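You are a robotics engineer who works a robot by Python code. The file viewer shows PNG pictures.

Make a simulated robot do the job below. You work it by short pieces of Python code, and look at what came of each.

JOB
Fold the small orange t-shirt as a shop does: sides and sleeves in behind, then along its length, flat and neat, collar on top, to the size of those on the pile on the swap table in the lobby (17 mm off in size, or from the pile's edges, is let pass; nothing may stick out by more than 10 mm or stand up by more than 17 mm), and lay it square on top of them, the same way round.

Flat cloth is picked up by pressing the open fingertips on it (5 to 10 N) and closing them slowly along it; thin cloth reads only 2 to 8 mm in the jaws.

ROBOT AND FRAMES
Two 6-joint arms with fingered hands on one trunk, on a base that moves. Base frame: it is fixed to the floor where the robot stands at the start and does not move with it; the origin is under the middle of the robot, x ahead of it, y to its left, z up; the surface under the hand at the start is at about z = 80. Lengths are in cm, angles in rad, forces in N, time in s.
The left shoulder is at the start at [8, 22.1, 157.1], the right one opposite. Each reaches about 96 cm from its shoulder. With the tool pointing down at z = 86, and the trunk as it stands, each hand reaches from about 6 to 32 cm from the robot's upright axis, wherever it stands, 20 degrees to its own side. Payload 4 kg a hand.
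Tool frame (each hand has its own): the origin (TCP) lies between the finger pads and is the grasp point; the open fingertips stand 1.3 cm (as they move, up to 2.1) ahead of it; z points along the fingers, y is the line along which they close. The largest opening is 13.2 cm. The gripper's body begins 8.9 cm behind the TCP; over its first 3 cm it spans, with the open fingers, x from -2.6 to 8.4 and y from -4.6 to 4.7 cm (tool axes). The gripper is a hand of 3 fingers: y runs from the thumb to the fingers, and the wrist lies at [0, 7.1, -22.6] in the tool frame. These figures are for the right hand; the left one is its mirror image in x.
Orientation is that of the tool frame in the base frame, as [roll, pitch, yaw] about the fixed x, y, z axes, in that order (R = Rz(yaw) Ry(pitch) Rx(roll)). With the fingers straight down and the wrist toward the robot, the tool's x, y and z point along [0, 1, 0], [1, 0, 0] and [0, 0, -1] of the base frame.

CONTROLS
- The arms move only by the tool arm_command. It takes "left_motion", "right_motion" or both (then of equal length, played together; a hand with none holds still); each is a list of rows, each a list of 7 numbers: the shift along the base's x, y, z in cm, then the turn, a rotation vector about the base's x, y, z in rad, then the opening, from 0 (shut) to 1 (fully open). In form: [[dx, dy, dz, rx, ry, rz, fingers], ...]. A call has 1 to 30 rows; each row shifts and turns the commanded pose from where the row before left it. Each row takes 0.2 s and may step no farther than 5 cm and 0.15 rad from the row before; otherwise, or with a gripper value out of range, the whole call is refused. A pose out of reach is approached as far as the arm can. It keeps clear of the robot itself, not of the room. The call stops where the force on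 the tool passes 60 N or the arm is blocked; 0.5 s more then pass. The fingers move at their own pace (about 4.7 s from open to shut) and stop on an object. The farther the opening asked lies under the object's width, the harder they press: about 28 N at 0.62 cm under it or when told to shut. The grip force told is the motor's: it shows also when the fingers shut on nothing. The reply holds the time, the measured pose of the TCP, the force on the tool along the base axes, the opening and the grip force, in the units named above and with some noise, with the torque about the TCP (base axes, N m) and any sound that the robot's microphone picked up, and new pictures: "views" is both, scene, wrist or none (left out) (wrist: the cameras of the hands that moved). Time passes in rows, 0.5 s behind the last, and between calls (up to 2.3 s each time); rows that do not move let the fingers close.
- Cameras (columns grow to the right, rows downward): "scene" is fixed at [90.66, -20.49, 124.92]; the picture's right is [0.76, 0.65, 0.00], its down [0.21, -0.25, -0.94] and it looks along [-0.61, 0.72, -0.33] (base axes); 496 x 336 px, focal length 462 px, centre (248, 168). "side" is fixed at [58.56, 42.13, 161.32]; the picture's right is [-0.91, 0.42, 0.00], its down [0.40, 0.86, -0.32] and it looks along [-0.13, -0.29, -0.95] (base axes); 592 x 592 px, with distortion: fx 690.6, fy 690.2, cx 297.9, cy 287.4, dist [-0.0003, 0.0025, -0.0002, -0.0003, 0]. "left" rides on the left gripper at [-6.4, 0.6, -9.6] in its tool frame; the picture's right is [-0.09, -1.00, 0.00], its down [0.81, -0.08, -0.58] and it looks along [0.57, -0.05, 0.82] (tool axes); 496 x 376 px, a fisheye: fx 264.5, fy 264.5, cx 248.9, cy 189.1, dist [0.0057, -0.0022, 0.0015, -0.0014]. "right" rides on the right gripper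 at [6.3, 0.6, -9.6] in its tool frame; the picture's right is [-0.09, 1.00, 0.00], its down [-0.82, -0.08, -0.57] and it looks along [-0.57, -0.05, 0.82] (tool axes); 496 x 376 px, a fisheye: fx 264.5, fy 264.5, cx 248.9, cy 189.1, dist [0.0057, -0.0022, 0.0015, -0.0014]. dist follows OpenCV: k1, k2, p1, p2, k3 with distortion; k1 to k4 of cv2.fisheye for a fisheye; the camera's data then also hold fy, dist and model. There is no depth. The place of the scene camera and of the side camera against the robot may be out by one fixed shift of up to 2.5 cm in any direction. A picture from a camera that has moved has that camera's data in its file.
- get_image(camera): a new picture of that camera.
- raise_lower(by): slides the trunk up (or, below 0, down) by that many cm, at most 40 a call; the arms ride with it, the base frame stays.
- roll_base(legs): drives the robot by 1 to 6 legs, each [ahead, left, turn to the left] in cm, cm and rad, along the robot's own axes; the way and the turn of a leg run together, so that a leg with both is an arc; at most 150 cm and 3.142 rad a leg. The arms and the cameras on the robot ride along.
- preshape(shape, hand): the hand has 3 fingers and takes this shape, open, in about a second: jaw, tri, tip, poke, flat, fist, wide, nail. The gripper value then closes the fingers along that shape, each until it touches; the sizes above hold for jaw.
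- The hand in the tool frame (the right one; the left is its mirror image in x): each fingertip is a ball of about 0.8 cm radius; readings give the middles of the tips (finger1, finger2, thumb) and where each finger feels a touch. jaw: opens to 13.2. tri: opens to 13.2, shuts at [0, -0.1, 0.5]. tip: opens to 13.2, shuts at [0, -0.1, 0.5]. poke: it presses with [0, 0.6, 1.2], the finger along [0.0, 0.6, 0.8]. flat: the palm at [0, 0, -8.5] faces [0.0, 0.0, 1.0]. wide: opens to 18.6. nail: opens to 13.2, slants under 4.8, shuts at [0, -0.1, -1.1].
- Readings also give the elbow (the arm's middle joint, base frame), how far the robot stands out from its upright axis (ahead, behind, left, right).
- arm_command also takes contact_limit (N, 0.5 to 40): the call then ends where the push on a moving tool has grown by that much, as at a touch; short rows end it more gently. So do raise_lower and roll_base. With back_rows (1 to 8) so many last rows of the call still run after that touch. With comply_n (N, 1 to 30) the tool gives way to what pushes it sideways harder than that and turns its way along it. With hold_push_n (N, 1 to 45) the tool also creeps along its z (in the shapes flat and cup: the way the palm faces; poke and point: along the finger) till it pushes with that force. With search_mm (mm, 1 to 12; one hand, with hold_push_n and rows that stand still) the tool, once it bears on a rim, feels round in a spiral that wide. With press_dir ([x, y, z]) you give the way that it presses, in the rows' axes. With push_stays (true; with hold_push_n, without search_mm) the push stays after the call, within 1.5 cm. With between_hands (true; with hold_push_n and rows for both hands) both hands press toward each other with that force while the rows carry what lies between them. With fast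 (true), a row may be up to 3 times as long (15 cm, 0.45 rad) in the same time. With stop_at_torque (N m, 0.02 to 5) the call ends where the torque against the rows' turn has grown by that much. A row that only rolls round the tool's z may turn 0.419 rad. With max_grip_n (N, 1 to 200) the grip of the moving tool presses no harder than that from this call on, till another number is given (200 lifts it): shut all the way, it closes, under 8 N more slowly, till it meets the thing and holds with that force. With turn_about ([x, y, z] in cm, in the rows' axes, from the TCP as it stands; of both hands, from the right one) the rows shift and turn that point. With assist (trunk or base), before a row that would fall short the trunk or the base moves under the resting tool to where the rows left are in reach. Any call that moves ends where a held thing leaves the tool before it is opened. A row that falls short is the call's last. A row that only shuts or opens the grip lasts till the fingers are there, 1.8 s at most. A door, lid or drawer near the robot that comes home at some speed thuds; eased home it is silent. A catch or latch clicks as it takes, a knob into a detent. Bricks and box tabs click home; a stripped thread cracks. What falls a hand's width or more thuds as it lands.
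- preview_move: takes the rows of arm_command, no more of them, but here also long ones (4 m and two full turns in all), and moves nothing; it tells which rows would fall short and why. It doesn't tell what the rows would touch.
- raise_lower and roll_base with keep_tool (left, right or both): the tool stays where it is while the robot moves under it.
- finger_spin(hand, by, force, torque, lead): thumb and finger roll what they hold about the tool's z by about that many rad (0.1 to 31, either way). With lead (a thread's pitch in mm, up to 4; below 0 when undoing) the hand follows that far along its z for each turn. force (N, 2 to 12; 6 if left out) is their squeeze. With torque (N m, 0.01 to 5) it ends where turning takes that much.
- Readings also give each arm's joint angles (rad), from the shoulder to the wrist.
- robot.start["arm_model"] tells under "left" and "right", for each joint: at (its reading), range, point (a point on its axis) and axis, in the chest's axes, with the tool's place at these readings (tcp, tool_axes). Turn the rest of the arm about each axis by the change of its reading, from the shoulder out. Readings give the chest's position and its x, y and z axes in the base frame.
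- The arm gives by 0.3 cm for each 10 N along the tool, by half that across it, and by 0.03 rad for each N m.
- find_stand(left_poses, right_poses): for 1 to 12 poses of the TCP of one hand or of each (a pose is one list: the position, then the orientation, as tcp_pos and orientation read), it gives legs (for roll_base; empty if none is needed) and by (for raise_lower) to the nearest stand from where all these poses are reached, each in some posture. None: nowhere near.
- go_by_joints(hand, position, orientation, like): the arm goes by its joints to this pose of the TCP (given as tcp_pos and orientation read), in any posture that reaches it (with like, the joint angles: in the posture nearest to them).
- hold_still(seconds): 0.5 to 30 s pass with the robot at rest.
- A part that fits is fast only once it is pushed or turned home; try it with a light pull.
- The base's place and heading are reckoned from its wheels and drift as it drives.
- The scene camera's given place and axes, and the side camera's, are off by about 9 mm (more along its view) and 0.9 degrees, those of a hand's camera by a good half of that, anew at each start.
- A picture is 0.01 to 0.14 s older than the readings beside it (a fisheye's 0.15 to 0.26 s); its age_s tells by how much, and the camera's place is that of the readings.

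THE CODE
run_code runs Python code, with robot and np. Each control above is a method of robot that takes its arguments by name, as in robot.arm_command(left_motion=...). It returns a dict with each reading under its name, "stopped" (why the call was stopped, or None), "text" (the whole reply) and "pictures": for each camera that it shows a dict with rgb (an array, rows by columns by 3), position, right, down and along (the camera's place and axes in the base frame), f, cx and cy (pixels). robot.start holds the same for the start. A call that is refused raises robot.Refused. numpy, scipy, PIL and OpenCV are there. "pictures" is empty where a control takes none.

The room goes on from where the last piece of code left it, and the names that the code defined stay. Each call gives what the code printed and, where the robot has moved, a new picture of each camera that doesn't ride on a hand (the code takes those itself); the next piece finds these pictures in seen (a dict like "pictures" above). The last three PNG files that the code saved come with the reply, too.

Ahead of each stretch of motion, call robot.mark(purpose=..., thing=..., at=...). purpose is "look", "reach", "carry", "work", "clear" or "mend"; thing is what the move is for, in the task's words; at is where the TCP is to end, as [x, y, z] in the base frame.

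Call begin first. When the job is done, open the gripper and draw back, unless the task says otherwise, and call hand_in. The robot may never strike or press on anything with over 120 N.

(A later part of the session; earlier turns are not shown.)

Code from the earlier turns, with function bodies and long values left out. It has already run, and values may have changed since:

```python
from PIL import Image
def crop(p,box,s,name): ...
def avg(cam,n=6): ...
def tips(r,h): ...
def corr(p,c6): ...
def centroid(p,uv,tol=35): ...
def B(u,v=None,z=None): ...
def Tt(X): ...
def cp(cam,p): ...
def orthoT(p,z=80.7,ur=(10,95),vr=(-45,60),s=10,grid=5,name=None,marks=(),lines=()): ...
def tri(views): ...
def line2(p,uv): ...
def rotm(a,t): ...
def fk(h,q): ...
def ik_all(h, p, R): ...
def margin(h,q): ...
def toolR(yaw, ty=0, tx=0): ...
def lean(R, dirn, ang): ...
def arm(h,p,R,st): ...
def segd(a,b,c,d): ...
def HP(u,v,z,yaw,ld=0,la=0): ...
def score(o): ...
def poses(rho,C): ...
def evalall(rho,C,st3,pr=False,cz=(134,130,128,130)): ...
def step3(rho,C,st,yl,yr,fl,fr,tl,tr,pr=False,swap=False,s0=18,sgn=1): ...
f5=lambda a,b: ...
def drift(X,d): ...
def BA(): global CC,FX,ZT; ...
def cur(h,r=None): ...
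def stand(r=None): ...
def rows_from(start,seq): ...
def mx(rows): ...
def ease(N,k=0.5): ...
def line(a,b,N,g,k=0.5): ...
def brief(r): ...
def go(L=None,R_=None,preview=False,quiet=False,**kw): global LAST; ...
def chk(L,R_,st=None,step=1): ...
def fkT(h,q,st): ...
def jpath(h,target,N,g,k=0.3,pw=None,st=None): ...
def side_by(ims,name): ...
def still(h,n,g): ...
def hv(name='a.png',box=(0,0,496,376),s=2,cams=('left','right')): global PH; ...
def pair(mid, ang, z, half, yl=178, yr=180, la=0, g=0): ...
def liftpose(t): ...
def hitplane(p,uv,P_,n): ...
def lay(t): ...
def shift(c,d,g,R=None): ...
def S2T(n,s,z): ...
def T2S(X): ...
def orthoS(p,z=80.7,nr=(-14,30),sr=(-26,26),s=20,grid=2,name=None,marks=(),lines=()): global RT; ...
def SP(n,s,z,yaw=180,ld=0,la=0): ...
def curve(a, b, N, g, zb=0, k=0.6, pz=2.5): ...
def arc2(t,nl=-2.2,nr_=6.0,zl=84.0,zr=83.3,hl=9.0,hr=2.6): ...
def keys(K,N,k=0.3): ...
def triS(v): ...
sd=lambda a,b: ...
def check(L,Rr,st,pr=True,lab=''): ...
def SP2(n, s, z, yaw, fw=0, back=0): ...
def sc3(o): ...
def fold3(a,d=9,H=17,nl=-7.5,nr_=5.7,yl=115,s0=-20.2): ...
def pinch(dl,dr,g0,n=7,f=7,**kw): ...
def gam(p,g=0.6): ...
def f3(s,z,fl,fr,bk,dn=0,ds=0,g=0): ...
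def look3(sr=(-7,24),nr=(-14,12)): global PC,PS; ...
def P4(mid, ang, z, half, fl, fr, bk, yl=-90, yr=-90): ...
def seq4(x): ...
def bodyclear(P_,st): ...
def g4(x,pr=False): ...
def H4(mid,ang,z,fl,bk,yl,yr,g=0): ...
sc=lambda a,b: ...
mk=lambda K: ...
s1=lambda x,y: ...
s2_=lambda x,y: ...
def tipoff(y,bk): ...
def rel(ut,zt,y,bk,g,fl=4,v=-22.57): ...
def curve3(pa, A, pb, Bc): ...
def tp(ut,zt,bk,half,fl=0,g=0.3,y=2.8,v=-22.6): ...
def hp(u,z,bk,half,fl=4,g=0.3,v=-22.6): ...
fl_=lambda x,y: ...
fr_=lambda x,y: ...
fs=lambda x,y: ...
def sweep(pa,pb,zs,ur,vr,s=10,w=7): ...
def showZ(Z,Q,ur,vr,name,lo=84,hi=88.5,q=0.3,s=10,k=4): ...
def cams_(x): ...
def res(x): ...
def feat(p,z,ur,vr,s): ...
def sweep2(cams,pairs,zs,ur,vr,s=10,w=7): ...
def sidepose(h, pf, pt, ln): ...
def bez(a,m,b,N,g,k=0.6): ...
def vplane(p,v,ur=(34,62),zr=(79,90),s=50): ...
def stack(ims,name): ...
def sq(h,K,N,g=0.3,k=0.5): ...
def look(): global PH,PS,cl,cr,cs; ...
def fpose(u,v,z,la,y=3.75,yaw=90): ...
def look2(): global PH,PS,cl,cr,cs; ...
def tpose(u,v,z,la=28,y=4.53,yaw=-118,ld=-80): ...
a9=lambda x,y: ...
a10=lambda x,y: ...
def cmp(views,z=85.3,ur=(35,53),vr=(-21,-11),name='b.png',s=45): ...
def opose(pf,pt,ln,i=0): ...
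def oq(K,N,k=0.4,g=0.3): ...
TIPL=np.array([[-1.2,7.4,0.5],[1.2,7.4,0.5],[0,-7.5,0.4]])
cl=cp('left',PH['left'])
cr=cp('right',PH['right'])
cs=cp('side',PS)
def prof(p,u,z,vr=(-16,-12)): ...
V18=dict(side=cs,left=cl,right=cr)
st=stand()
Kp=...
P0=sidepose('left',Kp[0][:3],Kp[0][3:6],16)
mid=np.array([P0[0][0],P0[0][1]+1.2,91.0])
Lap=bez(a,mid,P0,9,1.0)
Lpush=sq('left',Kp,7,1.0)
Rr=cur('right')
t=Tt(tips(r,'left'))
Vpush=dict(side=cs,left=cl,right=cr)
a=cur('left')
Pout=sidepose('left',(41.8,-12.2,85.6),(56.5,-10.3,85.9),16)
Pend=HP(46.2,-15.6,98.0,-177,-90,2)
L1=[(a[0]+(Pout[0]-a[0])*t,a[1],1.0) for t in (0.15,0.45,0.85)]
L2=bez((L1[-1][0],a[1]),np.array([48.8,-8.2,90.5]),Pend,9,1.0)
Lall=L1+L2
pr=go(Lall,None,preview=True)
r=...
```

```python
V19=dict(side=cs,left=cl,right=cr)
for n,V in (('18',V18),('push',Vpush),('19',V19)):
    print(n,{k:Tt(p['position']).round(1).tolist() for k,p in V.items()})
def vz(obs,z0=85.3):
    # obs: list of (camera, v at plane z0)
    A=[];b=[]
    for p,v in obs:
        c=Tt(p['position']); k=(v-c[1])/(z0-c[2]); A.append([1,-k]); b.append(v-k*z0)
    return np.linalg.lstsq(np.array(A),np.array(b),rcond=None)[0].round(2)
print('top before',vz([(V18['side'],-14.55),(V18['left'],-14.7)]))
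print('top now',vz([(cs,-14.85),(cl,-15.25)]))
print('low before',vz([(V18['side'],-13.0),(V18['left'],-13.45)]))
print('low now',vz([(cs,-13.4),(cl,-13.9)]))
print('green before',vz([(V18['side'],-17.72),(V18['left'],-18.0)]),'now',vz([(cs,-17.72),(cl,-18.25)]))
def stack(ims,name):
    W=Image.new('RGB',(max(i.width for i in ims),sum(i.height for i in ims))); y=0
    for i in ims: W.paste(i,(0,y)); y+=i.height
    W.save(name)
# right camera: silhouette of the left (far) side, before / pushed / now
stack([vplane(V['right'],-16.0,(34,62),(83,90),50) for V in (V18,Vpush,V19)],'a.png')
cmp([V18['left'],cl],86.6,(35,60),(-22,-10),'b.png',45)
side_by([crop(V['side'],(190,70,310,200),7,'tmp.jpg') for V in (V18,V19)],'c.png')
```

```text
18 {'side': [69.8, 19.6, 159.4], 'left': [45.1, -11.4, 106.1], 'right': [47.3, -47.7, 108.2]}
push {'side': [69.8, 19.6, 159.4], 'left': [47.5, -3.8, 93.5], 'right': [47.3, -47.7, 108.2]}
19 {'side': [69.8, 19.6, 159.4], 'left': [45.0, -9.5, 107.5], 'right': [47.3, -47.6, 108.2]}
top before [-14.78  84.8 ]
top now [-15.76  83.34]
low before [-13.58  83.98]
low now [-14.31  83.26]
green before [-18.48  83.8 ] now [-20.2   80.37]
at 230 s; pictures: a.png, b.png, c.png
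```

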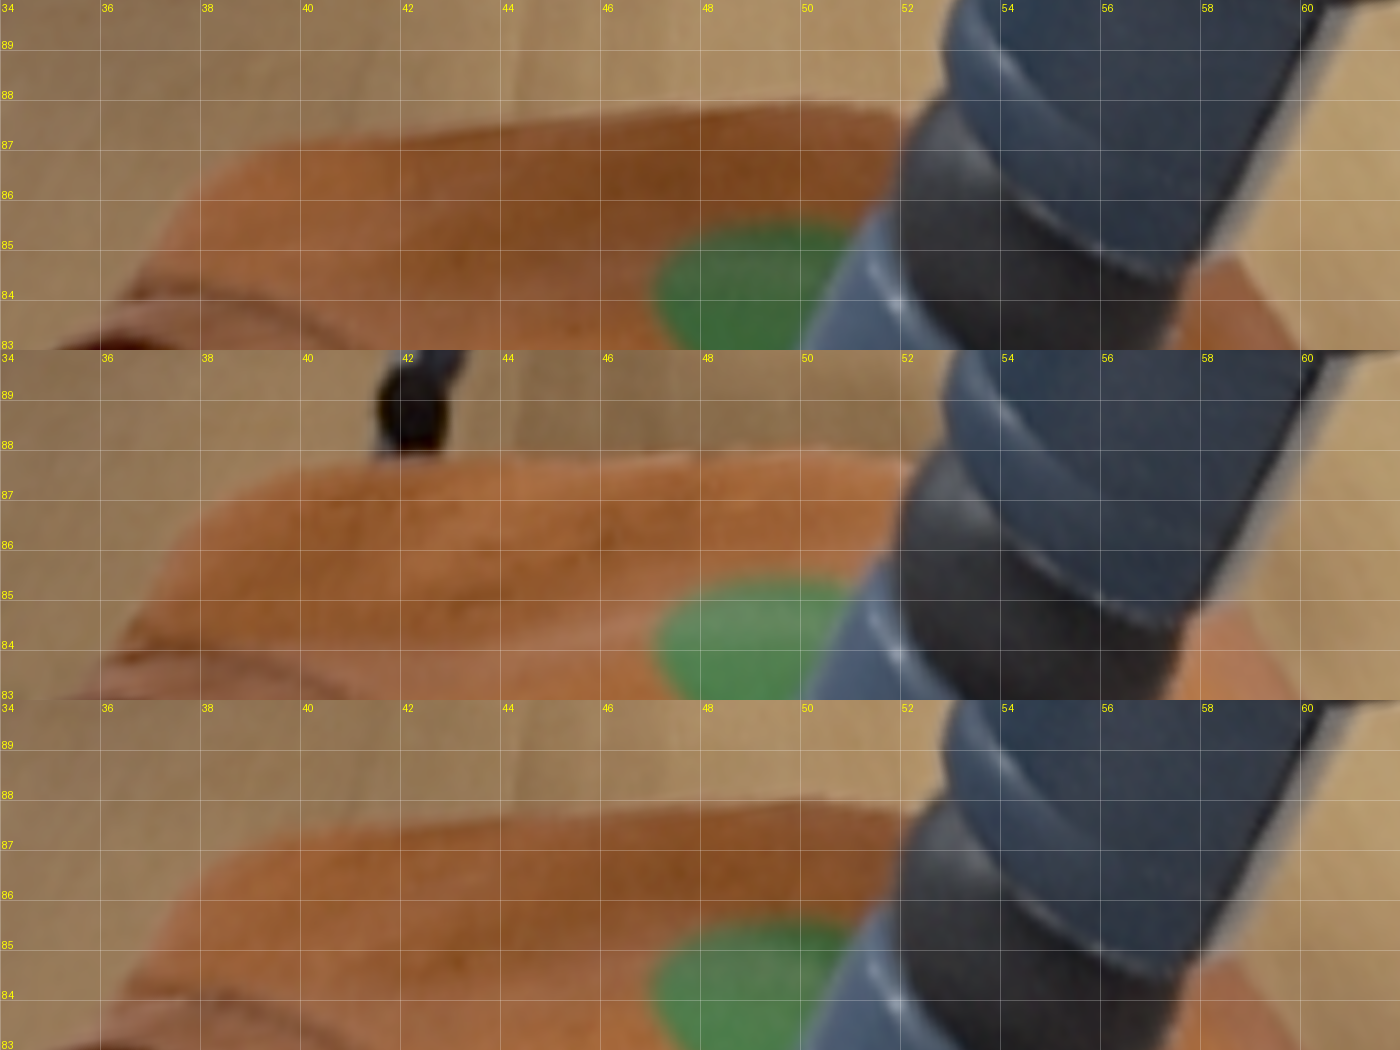

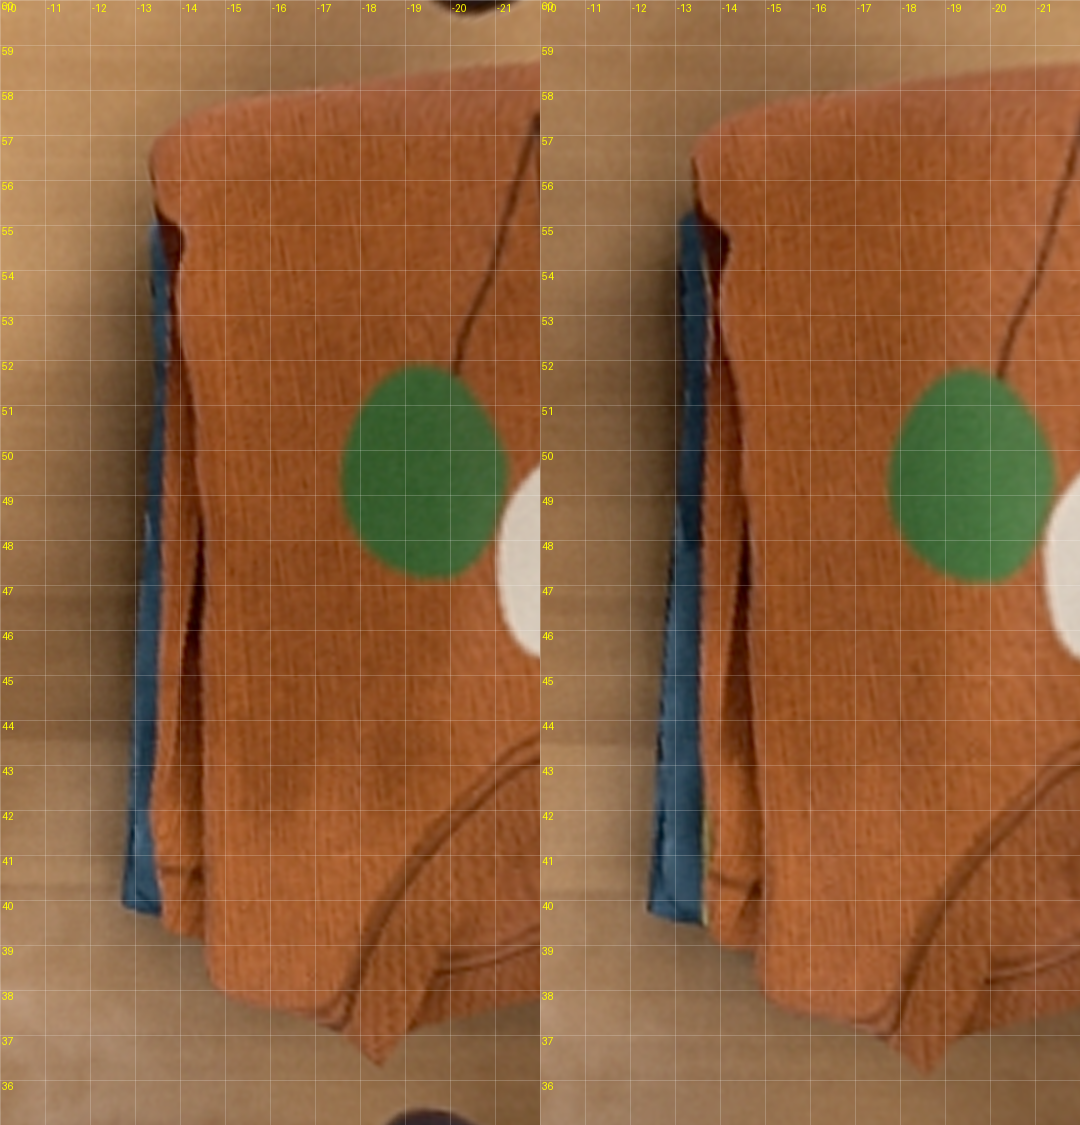

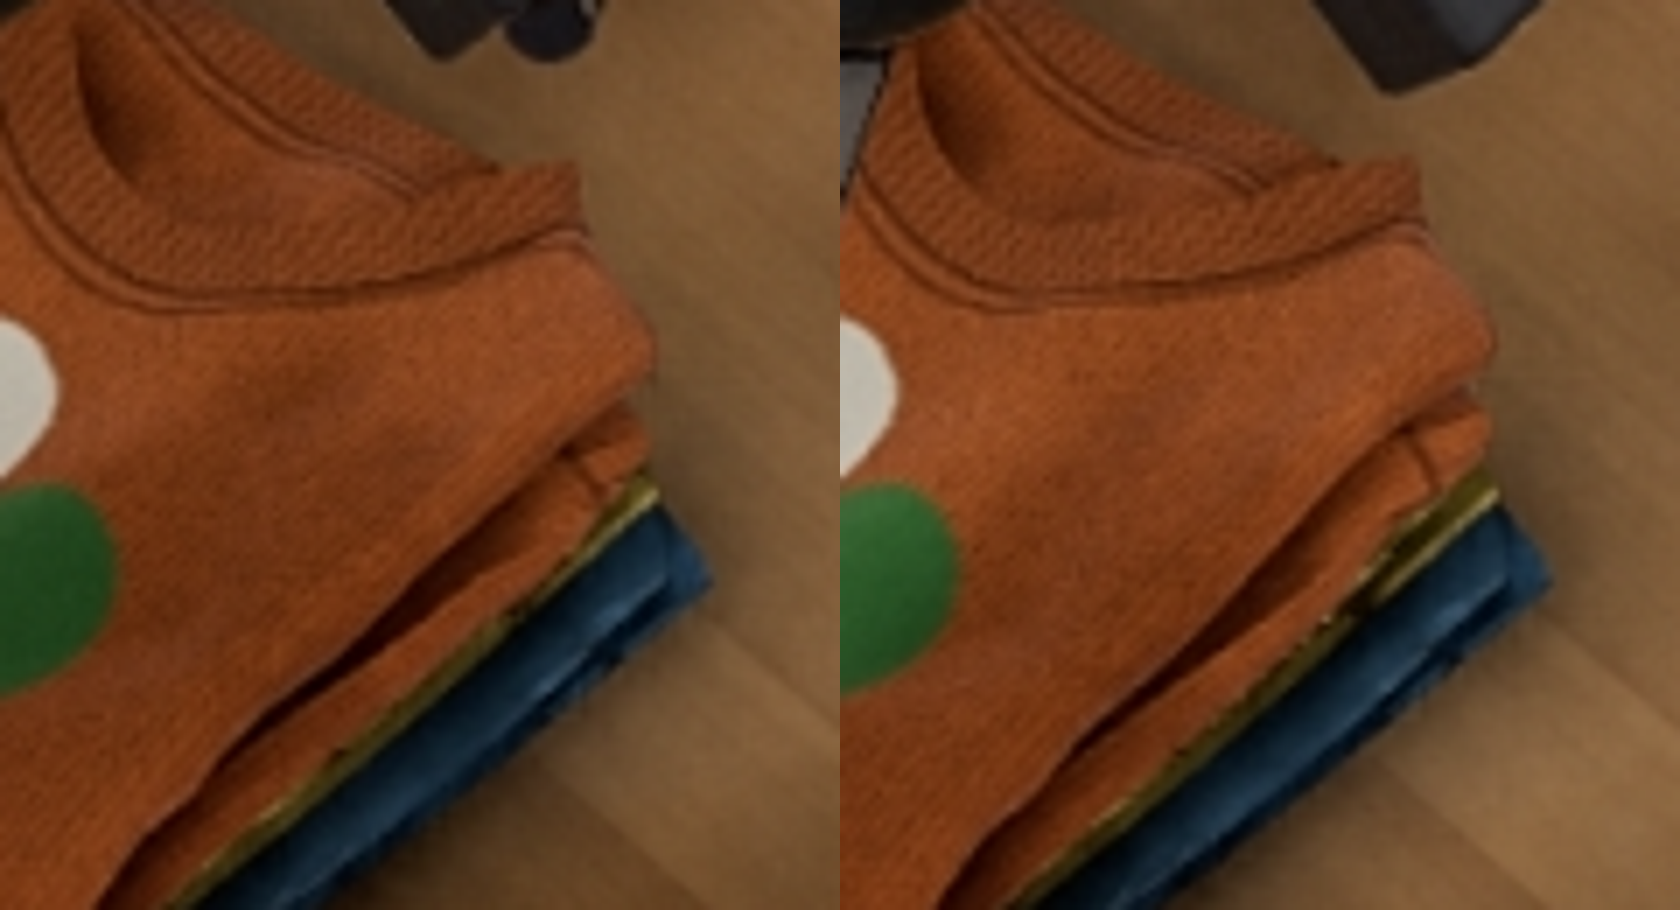

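```python
def prof(p,u,z=85.3,vr=(-17,-12),s=50,w=0.35):
    im=orthoT(p,z,(u-w,u+w),vr,s,0).astype(float).mean(0)
    vs=vr[1]-(np.arange(im.shape[0])+.5)/s
    return vs,im
def edges(p,u):
    vs,im=prof(p,u)
    o=(im[:,0]-im[:,1])/(im.sum(1)+1e-6)
    ref=np.median(o[vs<-15.6]); bg=np.min(o[vs>-14.3])
    i=np.where(o>(ref+max(bg,0.03))/2)[0]; i=i[0]
    L=im[:,0]; g=np.gradient(L); m=(vs<vs[i]-0.55)&(vs>-16)
    j=np.where(m)[0][np.argmax(g[m])]
    return round(vs[i],2),round(vs[j],2)
PLm=avg('left',10); PSm=avg('side',10)
cl2=cp('left',PLm); cs2=cp('side',PSm)
for u in (39.7,41,42,43,44,45,46,47,48,49,50):
    a=edges(cs2,u); b=edges(cl2,u); c=edges(V18['left'],u); d=edges(V18['side'],u)
    print(u,'side',a,round(a[0]-a[1],2),'left',b,round(b[0]-b[1],2),'| before side',d,round(d[0]-d[1],2),'left',c,round(c[0]-c[1],2))
side_by([orthoT(gam(c,.7),85.3,(37,50),(-17,-12),70,1) for c in (cs2,cl2,Vpush['left'])],'b.png')
crop(PLm,(140,35,300,115),10,'a.png')
```

```text
39.7 side (np.float64(-13.39), np.float64(-14.83)) 1.44 left (np.float64(-13.99), np.float64(-15.25)) 1.26 | before side (np.float64(-13.31), np.float64(-14.55)) 1.24 left (np.float64(-13.77), np.float64(-14.77)) 1.0
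41 side (np.float64(-13.41), np.float64(-14.95)) 1.54 left (np.float64(-14.05), np.float64(-15.29)) 1.24 | before side (np.float64(-12.95), np.float64(-14.57)) 1.62 left (np.float64(-13.59), np.float64(-14.75)) 1.16
42 side (np.float64(-12.97), np.float64(-14.91)) 1.94 left (np.float64(-14.01), np.float64(-15.25)) 1.24 | before side (np.float64(-12.87), np.float64(-14.57)) 1.7 left (np.float64(-13.53), np.float64(-14.71)) 1.18
43 side (np.float64(-12.89), np.float64(-14.79)) 1.9 left (np.float64(-13.89), np.float64(-15.13)) 1.24 | before side (np.float64(-12.81), np.float64(-14.59)) 1.78 left (np.float64(-13.63), np.float64(-14.73)) 1.1
44 side (np.float64(-12.99), np.float64(-14.71)) 1.72 left (np.float64(-13.87), np.float64(-15.05)) 1.18 | before side (np.float64(-13.03), np.float64(-14.61)) 1.58 left (np.float64(-13.71), np.float64(-14.71)) 1.0
45 side (np.float64(-12.97), np.float64(-14.59)) 1.62 left (np.float64(-13.89), np.float64(-14.99)) 1.1 | before side (np.float64(-12.97), np.float64(-14.51)) 1.54 left (np.float64(-13.73), np.float64(-14.67)) 0.94
46 side (np.float64(-12.95), np.float64(-14.55)) 1.6 left (np.float64(-13.89), np.float64(-14.95)) 1.06 | before side (np.float64(-13.01), np.float64(-14.47)) 1.46 left (np.float64(-12.87), np.float64(-13.69)) 0.82
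47 side (np.float64(-13.01), np.float64(-14.57)) 1.56 left (np.float64(-13.87), np.float64(-14.99)) 1.12 | before side (np.float64(-13.09), np.float64(-14.57)) 1.48 left (np.float64(-12.89), np.float64(-14.77)) 1.88
48 side (np.float64(-13.05), np.float64(-14.59)) 1.54 left (np.float64(-13.79), np.float64(-15.01)) 1.22 | before side (np.float64(-13.13), np.float64(-14.63)) 1.5 left (np.float64(-12.83), np.float64(-13.73)) 0.9
49 side (np.float64(-13.27), np.float64(-14.51)) 1.24 left (np.float64(-12.97), np.float64(-13.89)) 0.92 | before side (np.float64(-13.29), np.float64(-14.55)) 1.26 left (np.float64(-12.93), np.float64(-13.77)) 0.84
50 side (np.float64(-13.11), np.float64(-14.41)) 1.3 left (np.float64(-12.87), np.float64(-13.93)) 1.06 | before side (np.float64(-13.23), np.float64(-14.43)) 1.2 left (np.float64(-12.99), np.float64(-13.77)) 0.78
at 230 s; pictures: b.png, a.png
```

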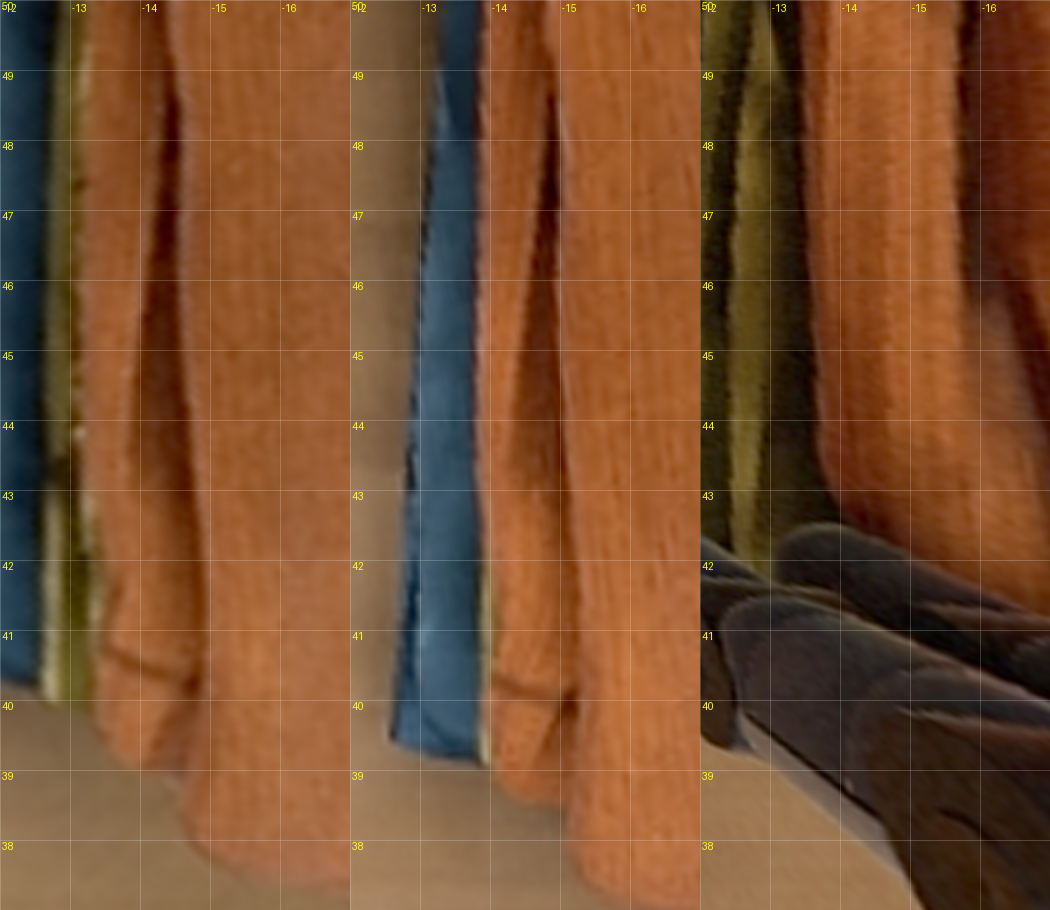

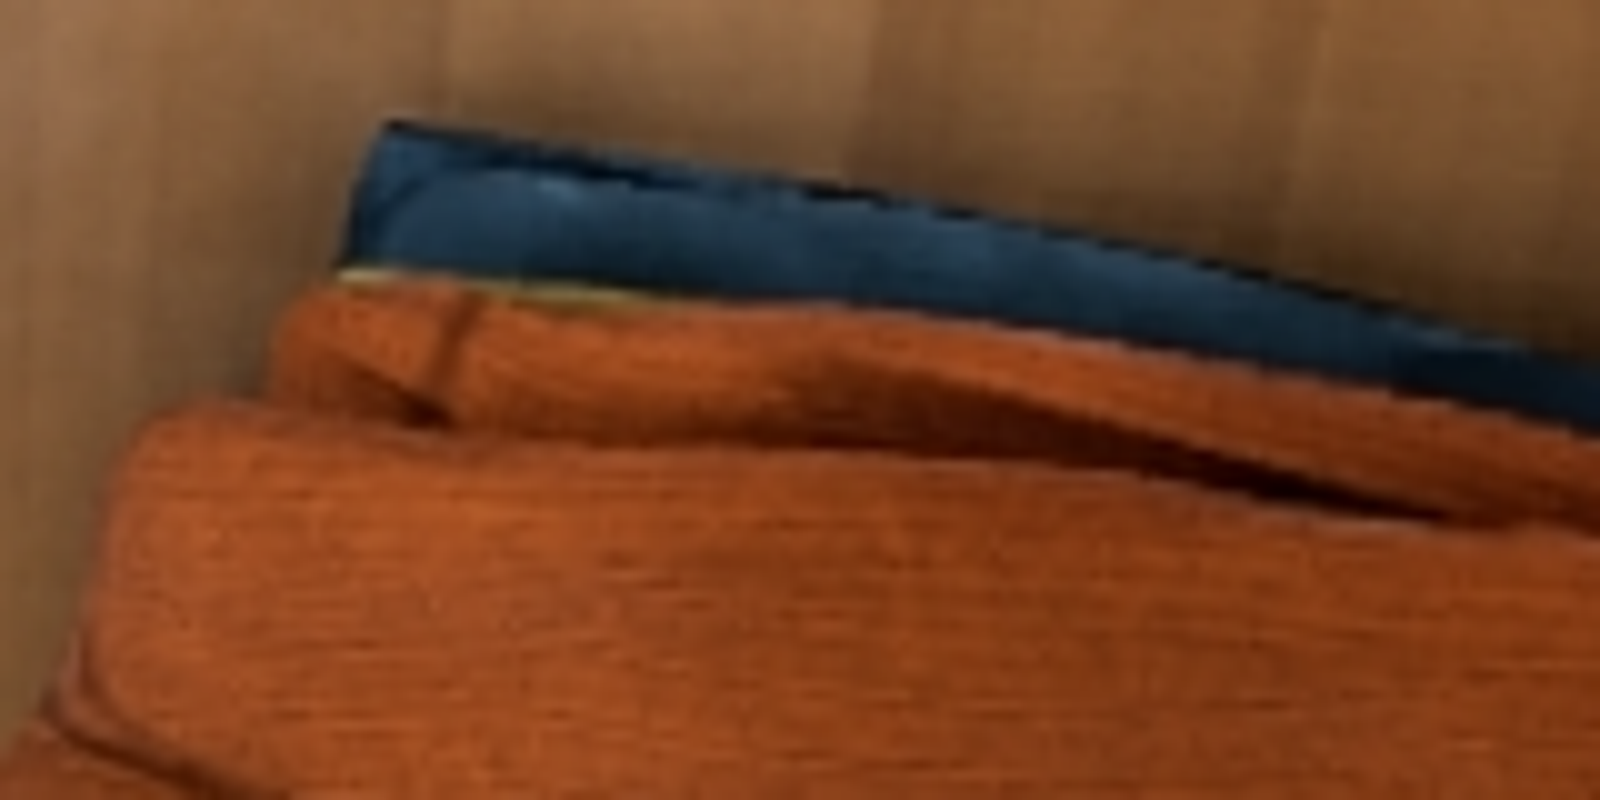

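```python
aL=cur('left'); aR=cur('right')
best=None
for eR in [(46.0,-46.0,102.0),(47.0,-46.0,103.0),(48,-46,103),(48,-46,101)]:
    bR=(np.array(eR),aR[1]); bL=(np.array([42.0,-1.0,104.0]),aL[1])
    print(eR,end=' '); check(bL,bR,st)
N=14
bL=(np.array([42.0,-1.0,104.0]),aL[1]); bR=(np.array([48.0,-46.0,103.0]),aR[1])
L=line(aL,bL,N,1.0); R_=line(aR,bR,N,1.0)
chk(L,R_,st)
pr=go(L,R_,preview=True)
```

```text
(46.0, -46.0, 102.0)  marg 0.15 0.07 ext -32.8 -28.3 arms 20.2 wall 21.4 tab 15.4 [-0.79  0.27  2.2  -0.42 -1.86 -2.67] [ 0.95  0.3   2.05  0.78 -1.94  2.58]
(47.0, -46.0, 103.0)  marg 0.15 0.06 ext -32.8 -28.0 arms 20.2 wall 21.4 tab 15.4 [-0.79  0.27  2.2  -0.42 -1.86 -2.67] [ 0.93  0.33  2.04  0.78 -1.94  2.6 ]
(48, -46, 103)  marg 0.15 0.08 ext -32.8 -27.3 arms 20.1 wall 21.4 tab 15.4 [-0.79  0.27  2.2  -0.42 -1.86 -2.67] [ 0.92  0.35  2.01  0.76 -1.93  2.6 ]
(48, -46, 101)  marg 0.15 0.12 ext -32.8 -26.7 arms 20.1 wall 21.4 tab 15.4 [-0.79  0.27  2.2  -0.42 -1.86 -2.67] [ 0.92  0.31  1.99  0.75 -1.89  2.56]
marg [0.15 0.08] ext [-19.2 -27.3] arms/wall/tab [12.9 21.4 14. ]
{'left_motion': (np.float64(1.49), np.float64(0.0)), 'right_motion': (np.float64(0.77), np.float64(0.0))}
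every row is in reach
left fingertips at the last pose, as now bent (base frame): [[32.3, 12.3, 103.4], [33.3, 10.1, 103.5], [46.4, 17.3, 103.6]]
right fingertips at the last pose, as now bent (base frame): [[59.8, -27.9, 102.2], [58.5, -26.0, 102.6], [63.7, -23.7, 102.7]]
at 230 s; pictures: scene, side
```

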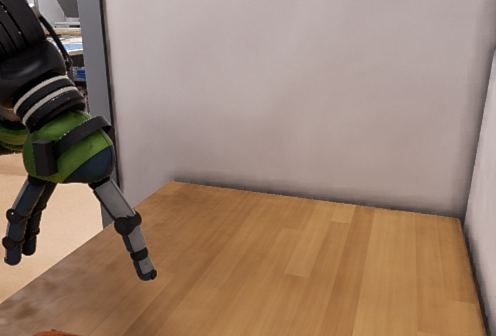

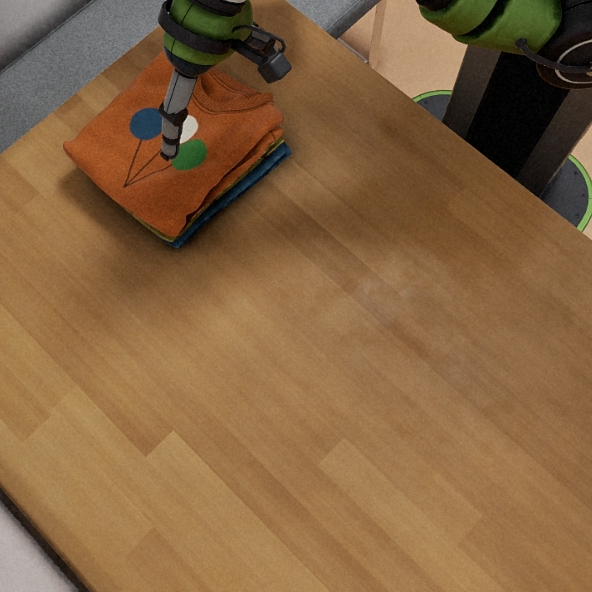

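```python
bL=(np.array([43.0,-1.0,103.0]),aL[1]); bR=(np.array([47.0,-46.0,101.5]),aR[1])
L=line(aL,bL,15,1.0); R_=line(aR,bR,15,1.0)
chk(L,R_,st)
pr=go(L,R_,preview=True)
if 'every row is in reach' in pr['text']:
    robot.mark(purpose='clear',thing='small orange t-shirt on the pile',at=[float(x) for x in B(bL[0])])
    r=go(L,R_)
    look2()
    cmp([cs],86.0,(34,62),(-36,-10),'b.png',36)
```

```text
marg [0.19 0.09] ext [-19.1 -27.5] arms/wall/tab [12.9 21.4 14. ]
{'left_motion': (np.float64(1.35), np.float64(0.0)), 'right_motion': (np.float64(0.67), np.float64(0.0))}
every row is in reach
left fingertips at the last pose, as now bent (base frame): [[33.2, 12.7, 102.5], [34.2, 10.5, 102.5], [47.3, 17.7, 102.6]]
right fingertips at the last pose, as now bent (base frame): [[58.9, -28.3, 100.7], [57.5, -26.4, 101.1], [62.8, -24.1, 101.3]]
t=233.0 stopped=None
 left: [ 43.02  -1.09 102.97] yaw -177 z [ 0.   -0.04 -1.  ] F [-1.1 -1.2 -0.5] gap 13.17 grip 0.0 tips [[-1.26, 7.35, 0.42], [1.25, 7.44, 0.51], [-0.05, -7.48, 0.38]]
 right: [ 46.96 -46.01 101.5 ] yaw -166 z [ 0.    0.18 -0.98] F [-0.   1.1 -1. ] gap 13.15 grip 0.0 tips [[1.16, 7.47, 0.52], [-1.15, 7.42, 0.47], [-0.03, -7.56, 0.45]]
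 chest z 137.07
 left joints allow a turn about the tool's z of: [0.349, -0.349]
 right joints allow a turn about the tool's z of: [0.524, -0.175]
at 233 s; pictures: scene, side, c.png, a.png, b.png
```

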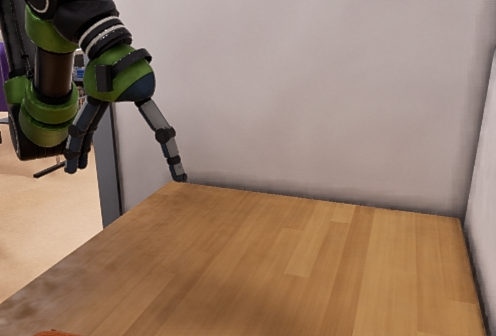

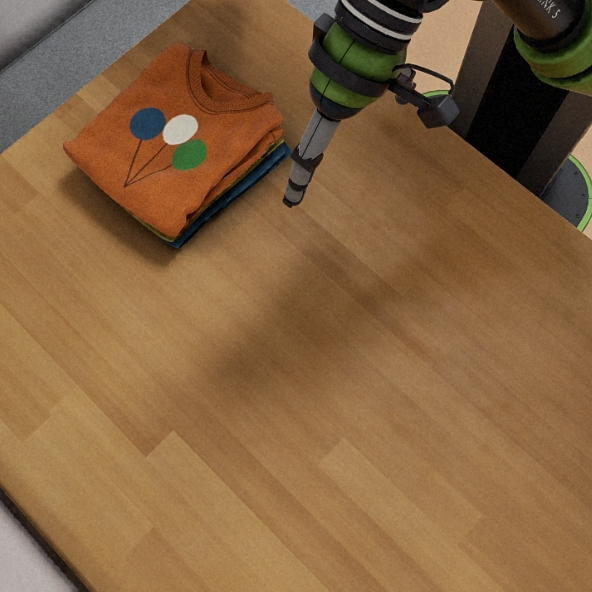

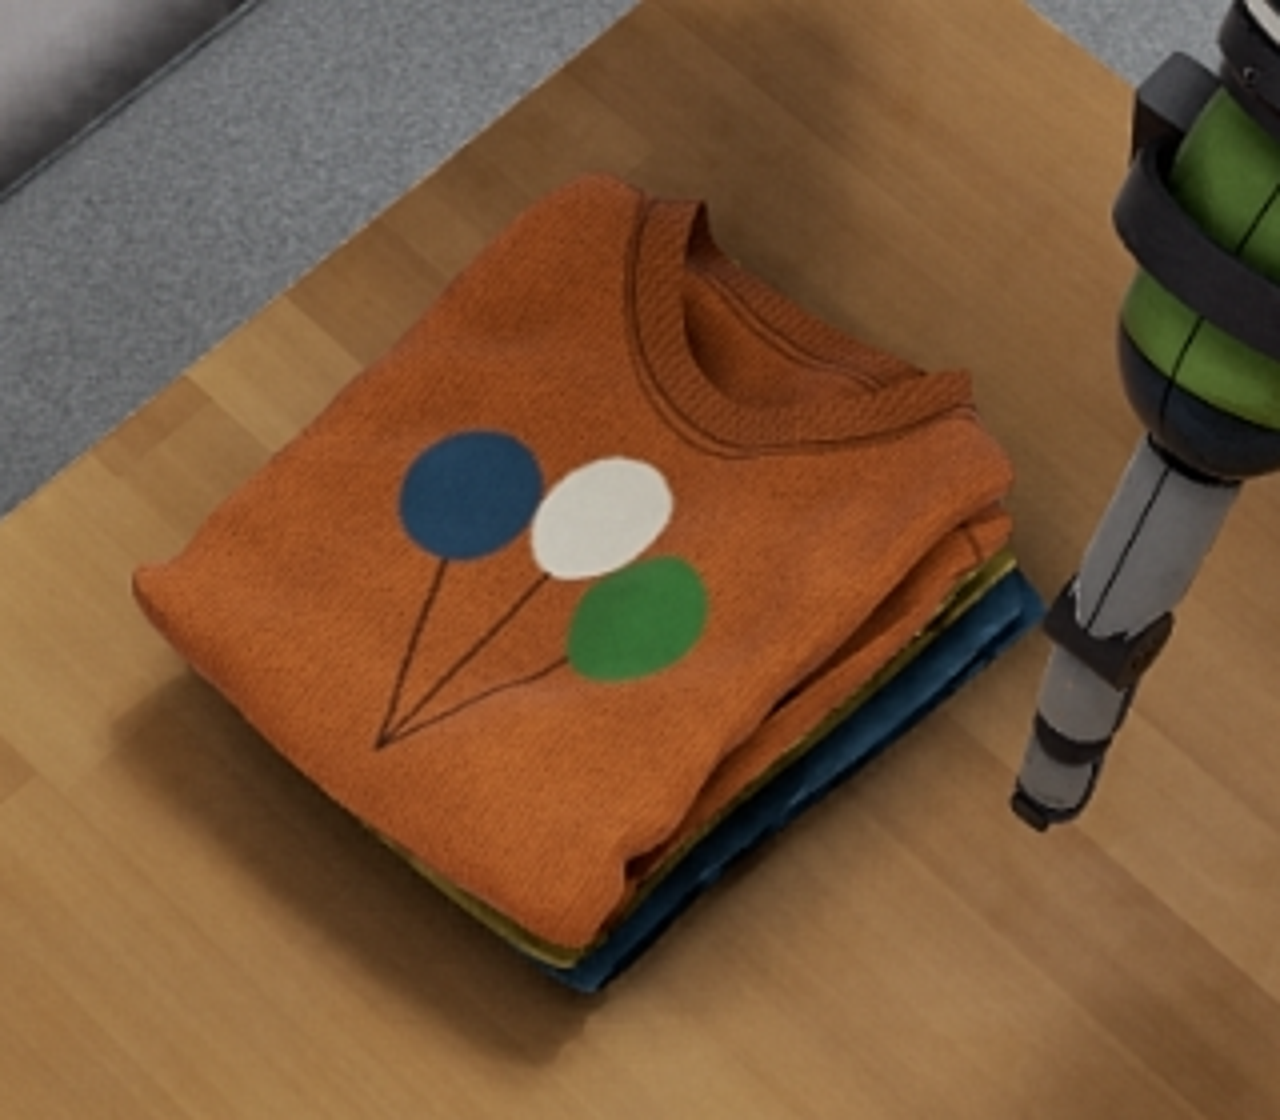

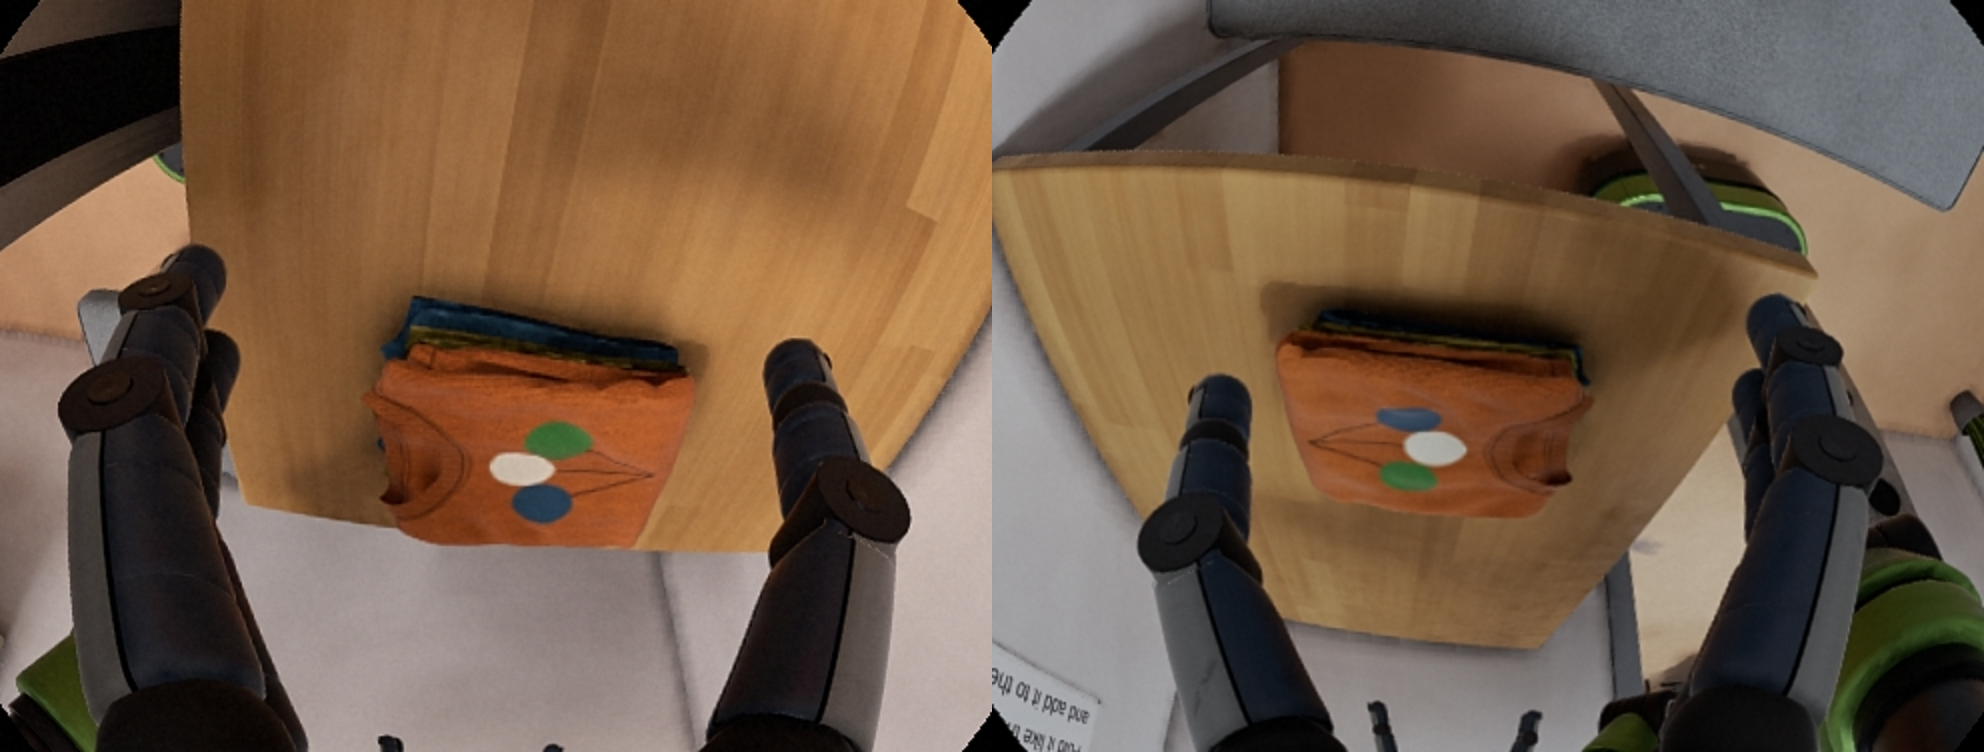

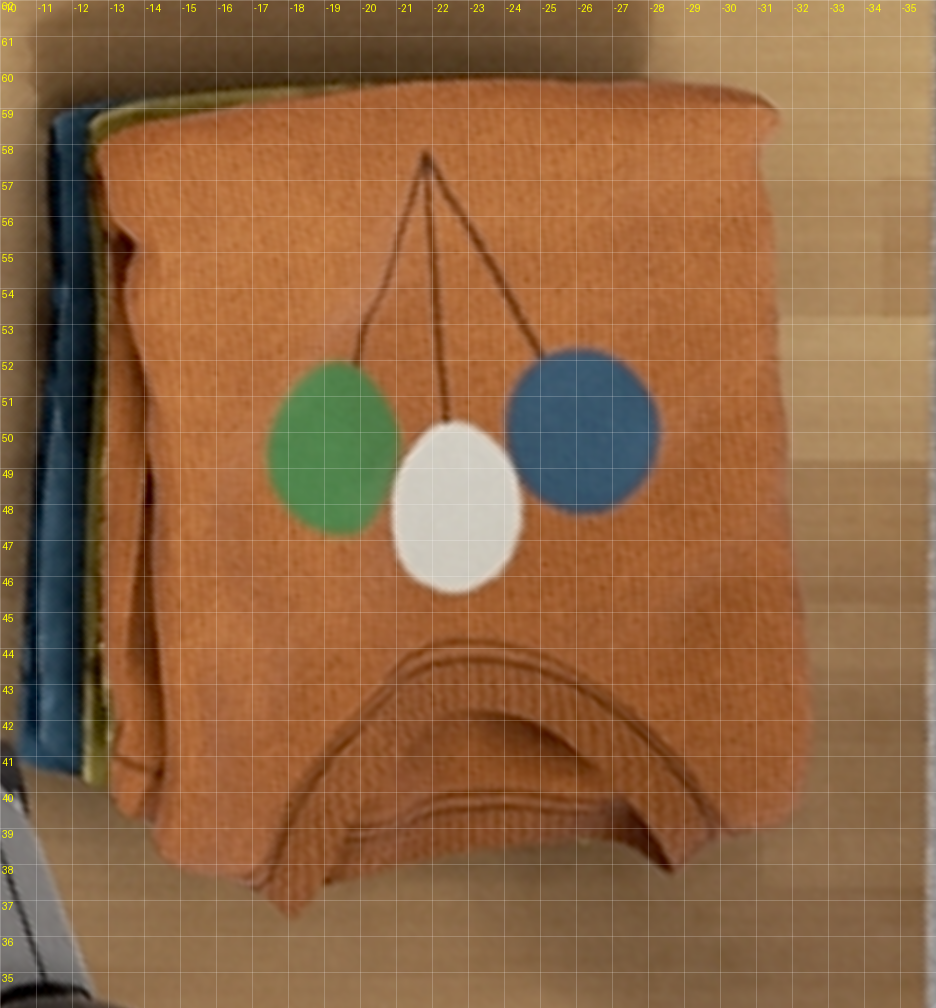

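Request:
hand_in()

```text
Handed in.
```

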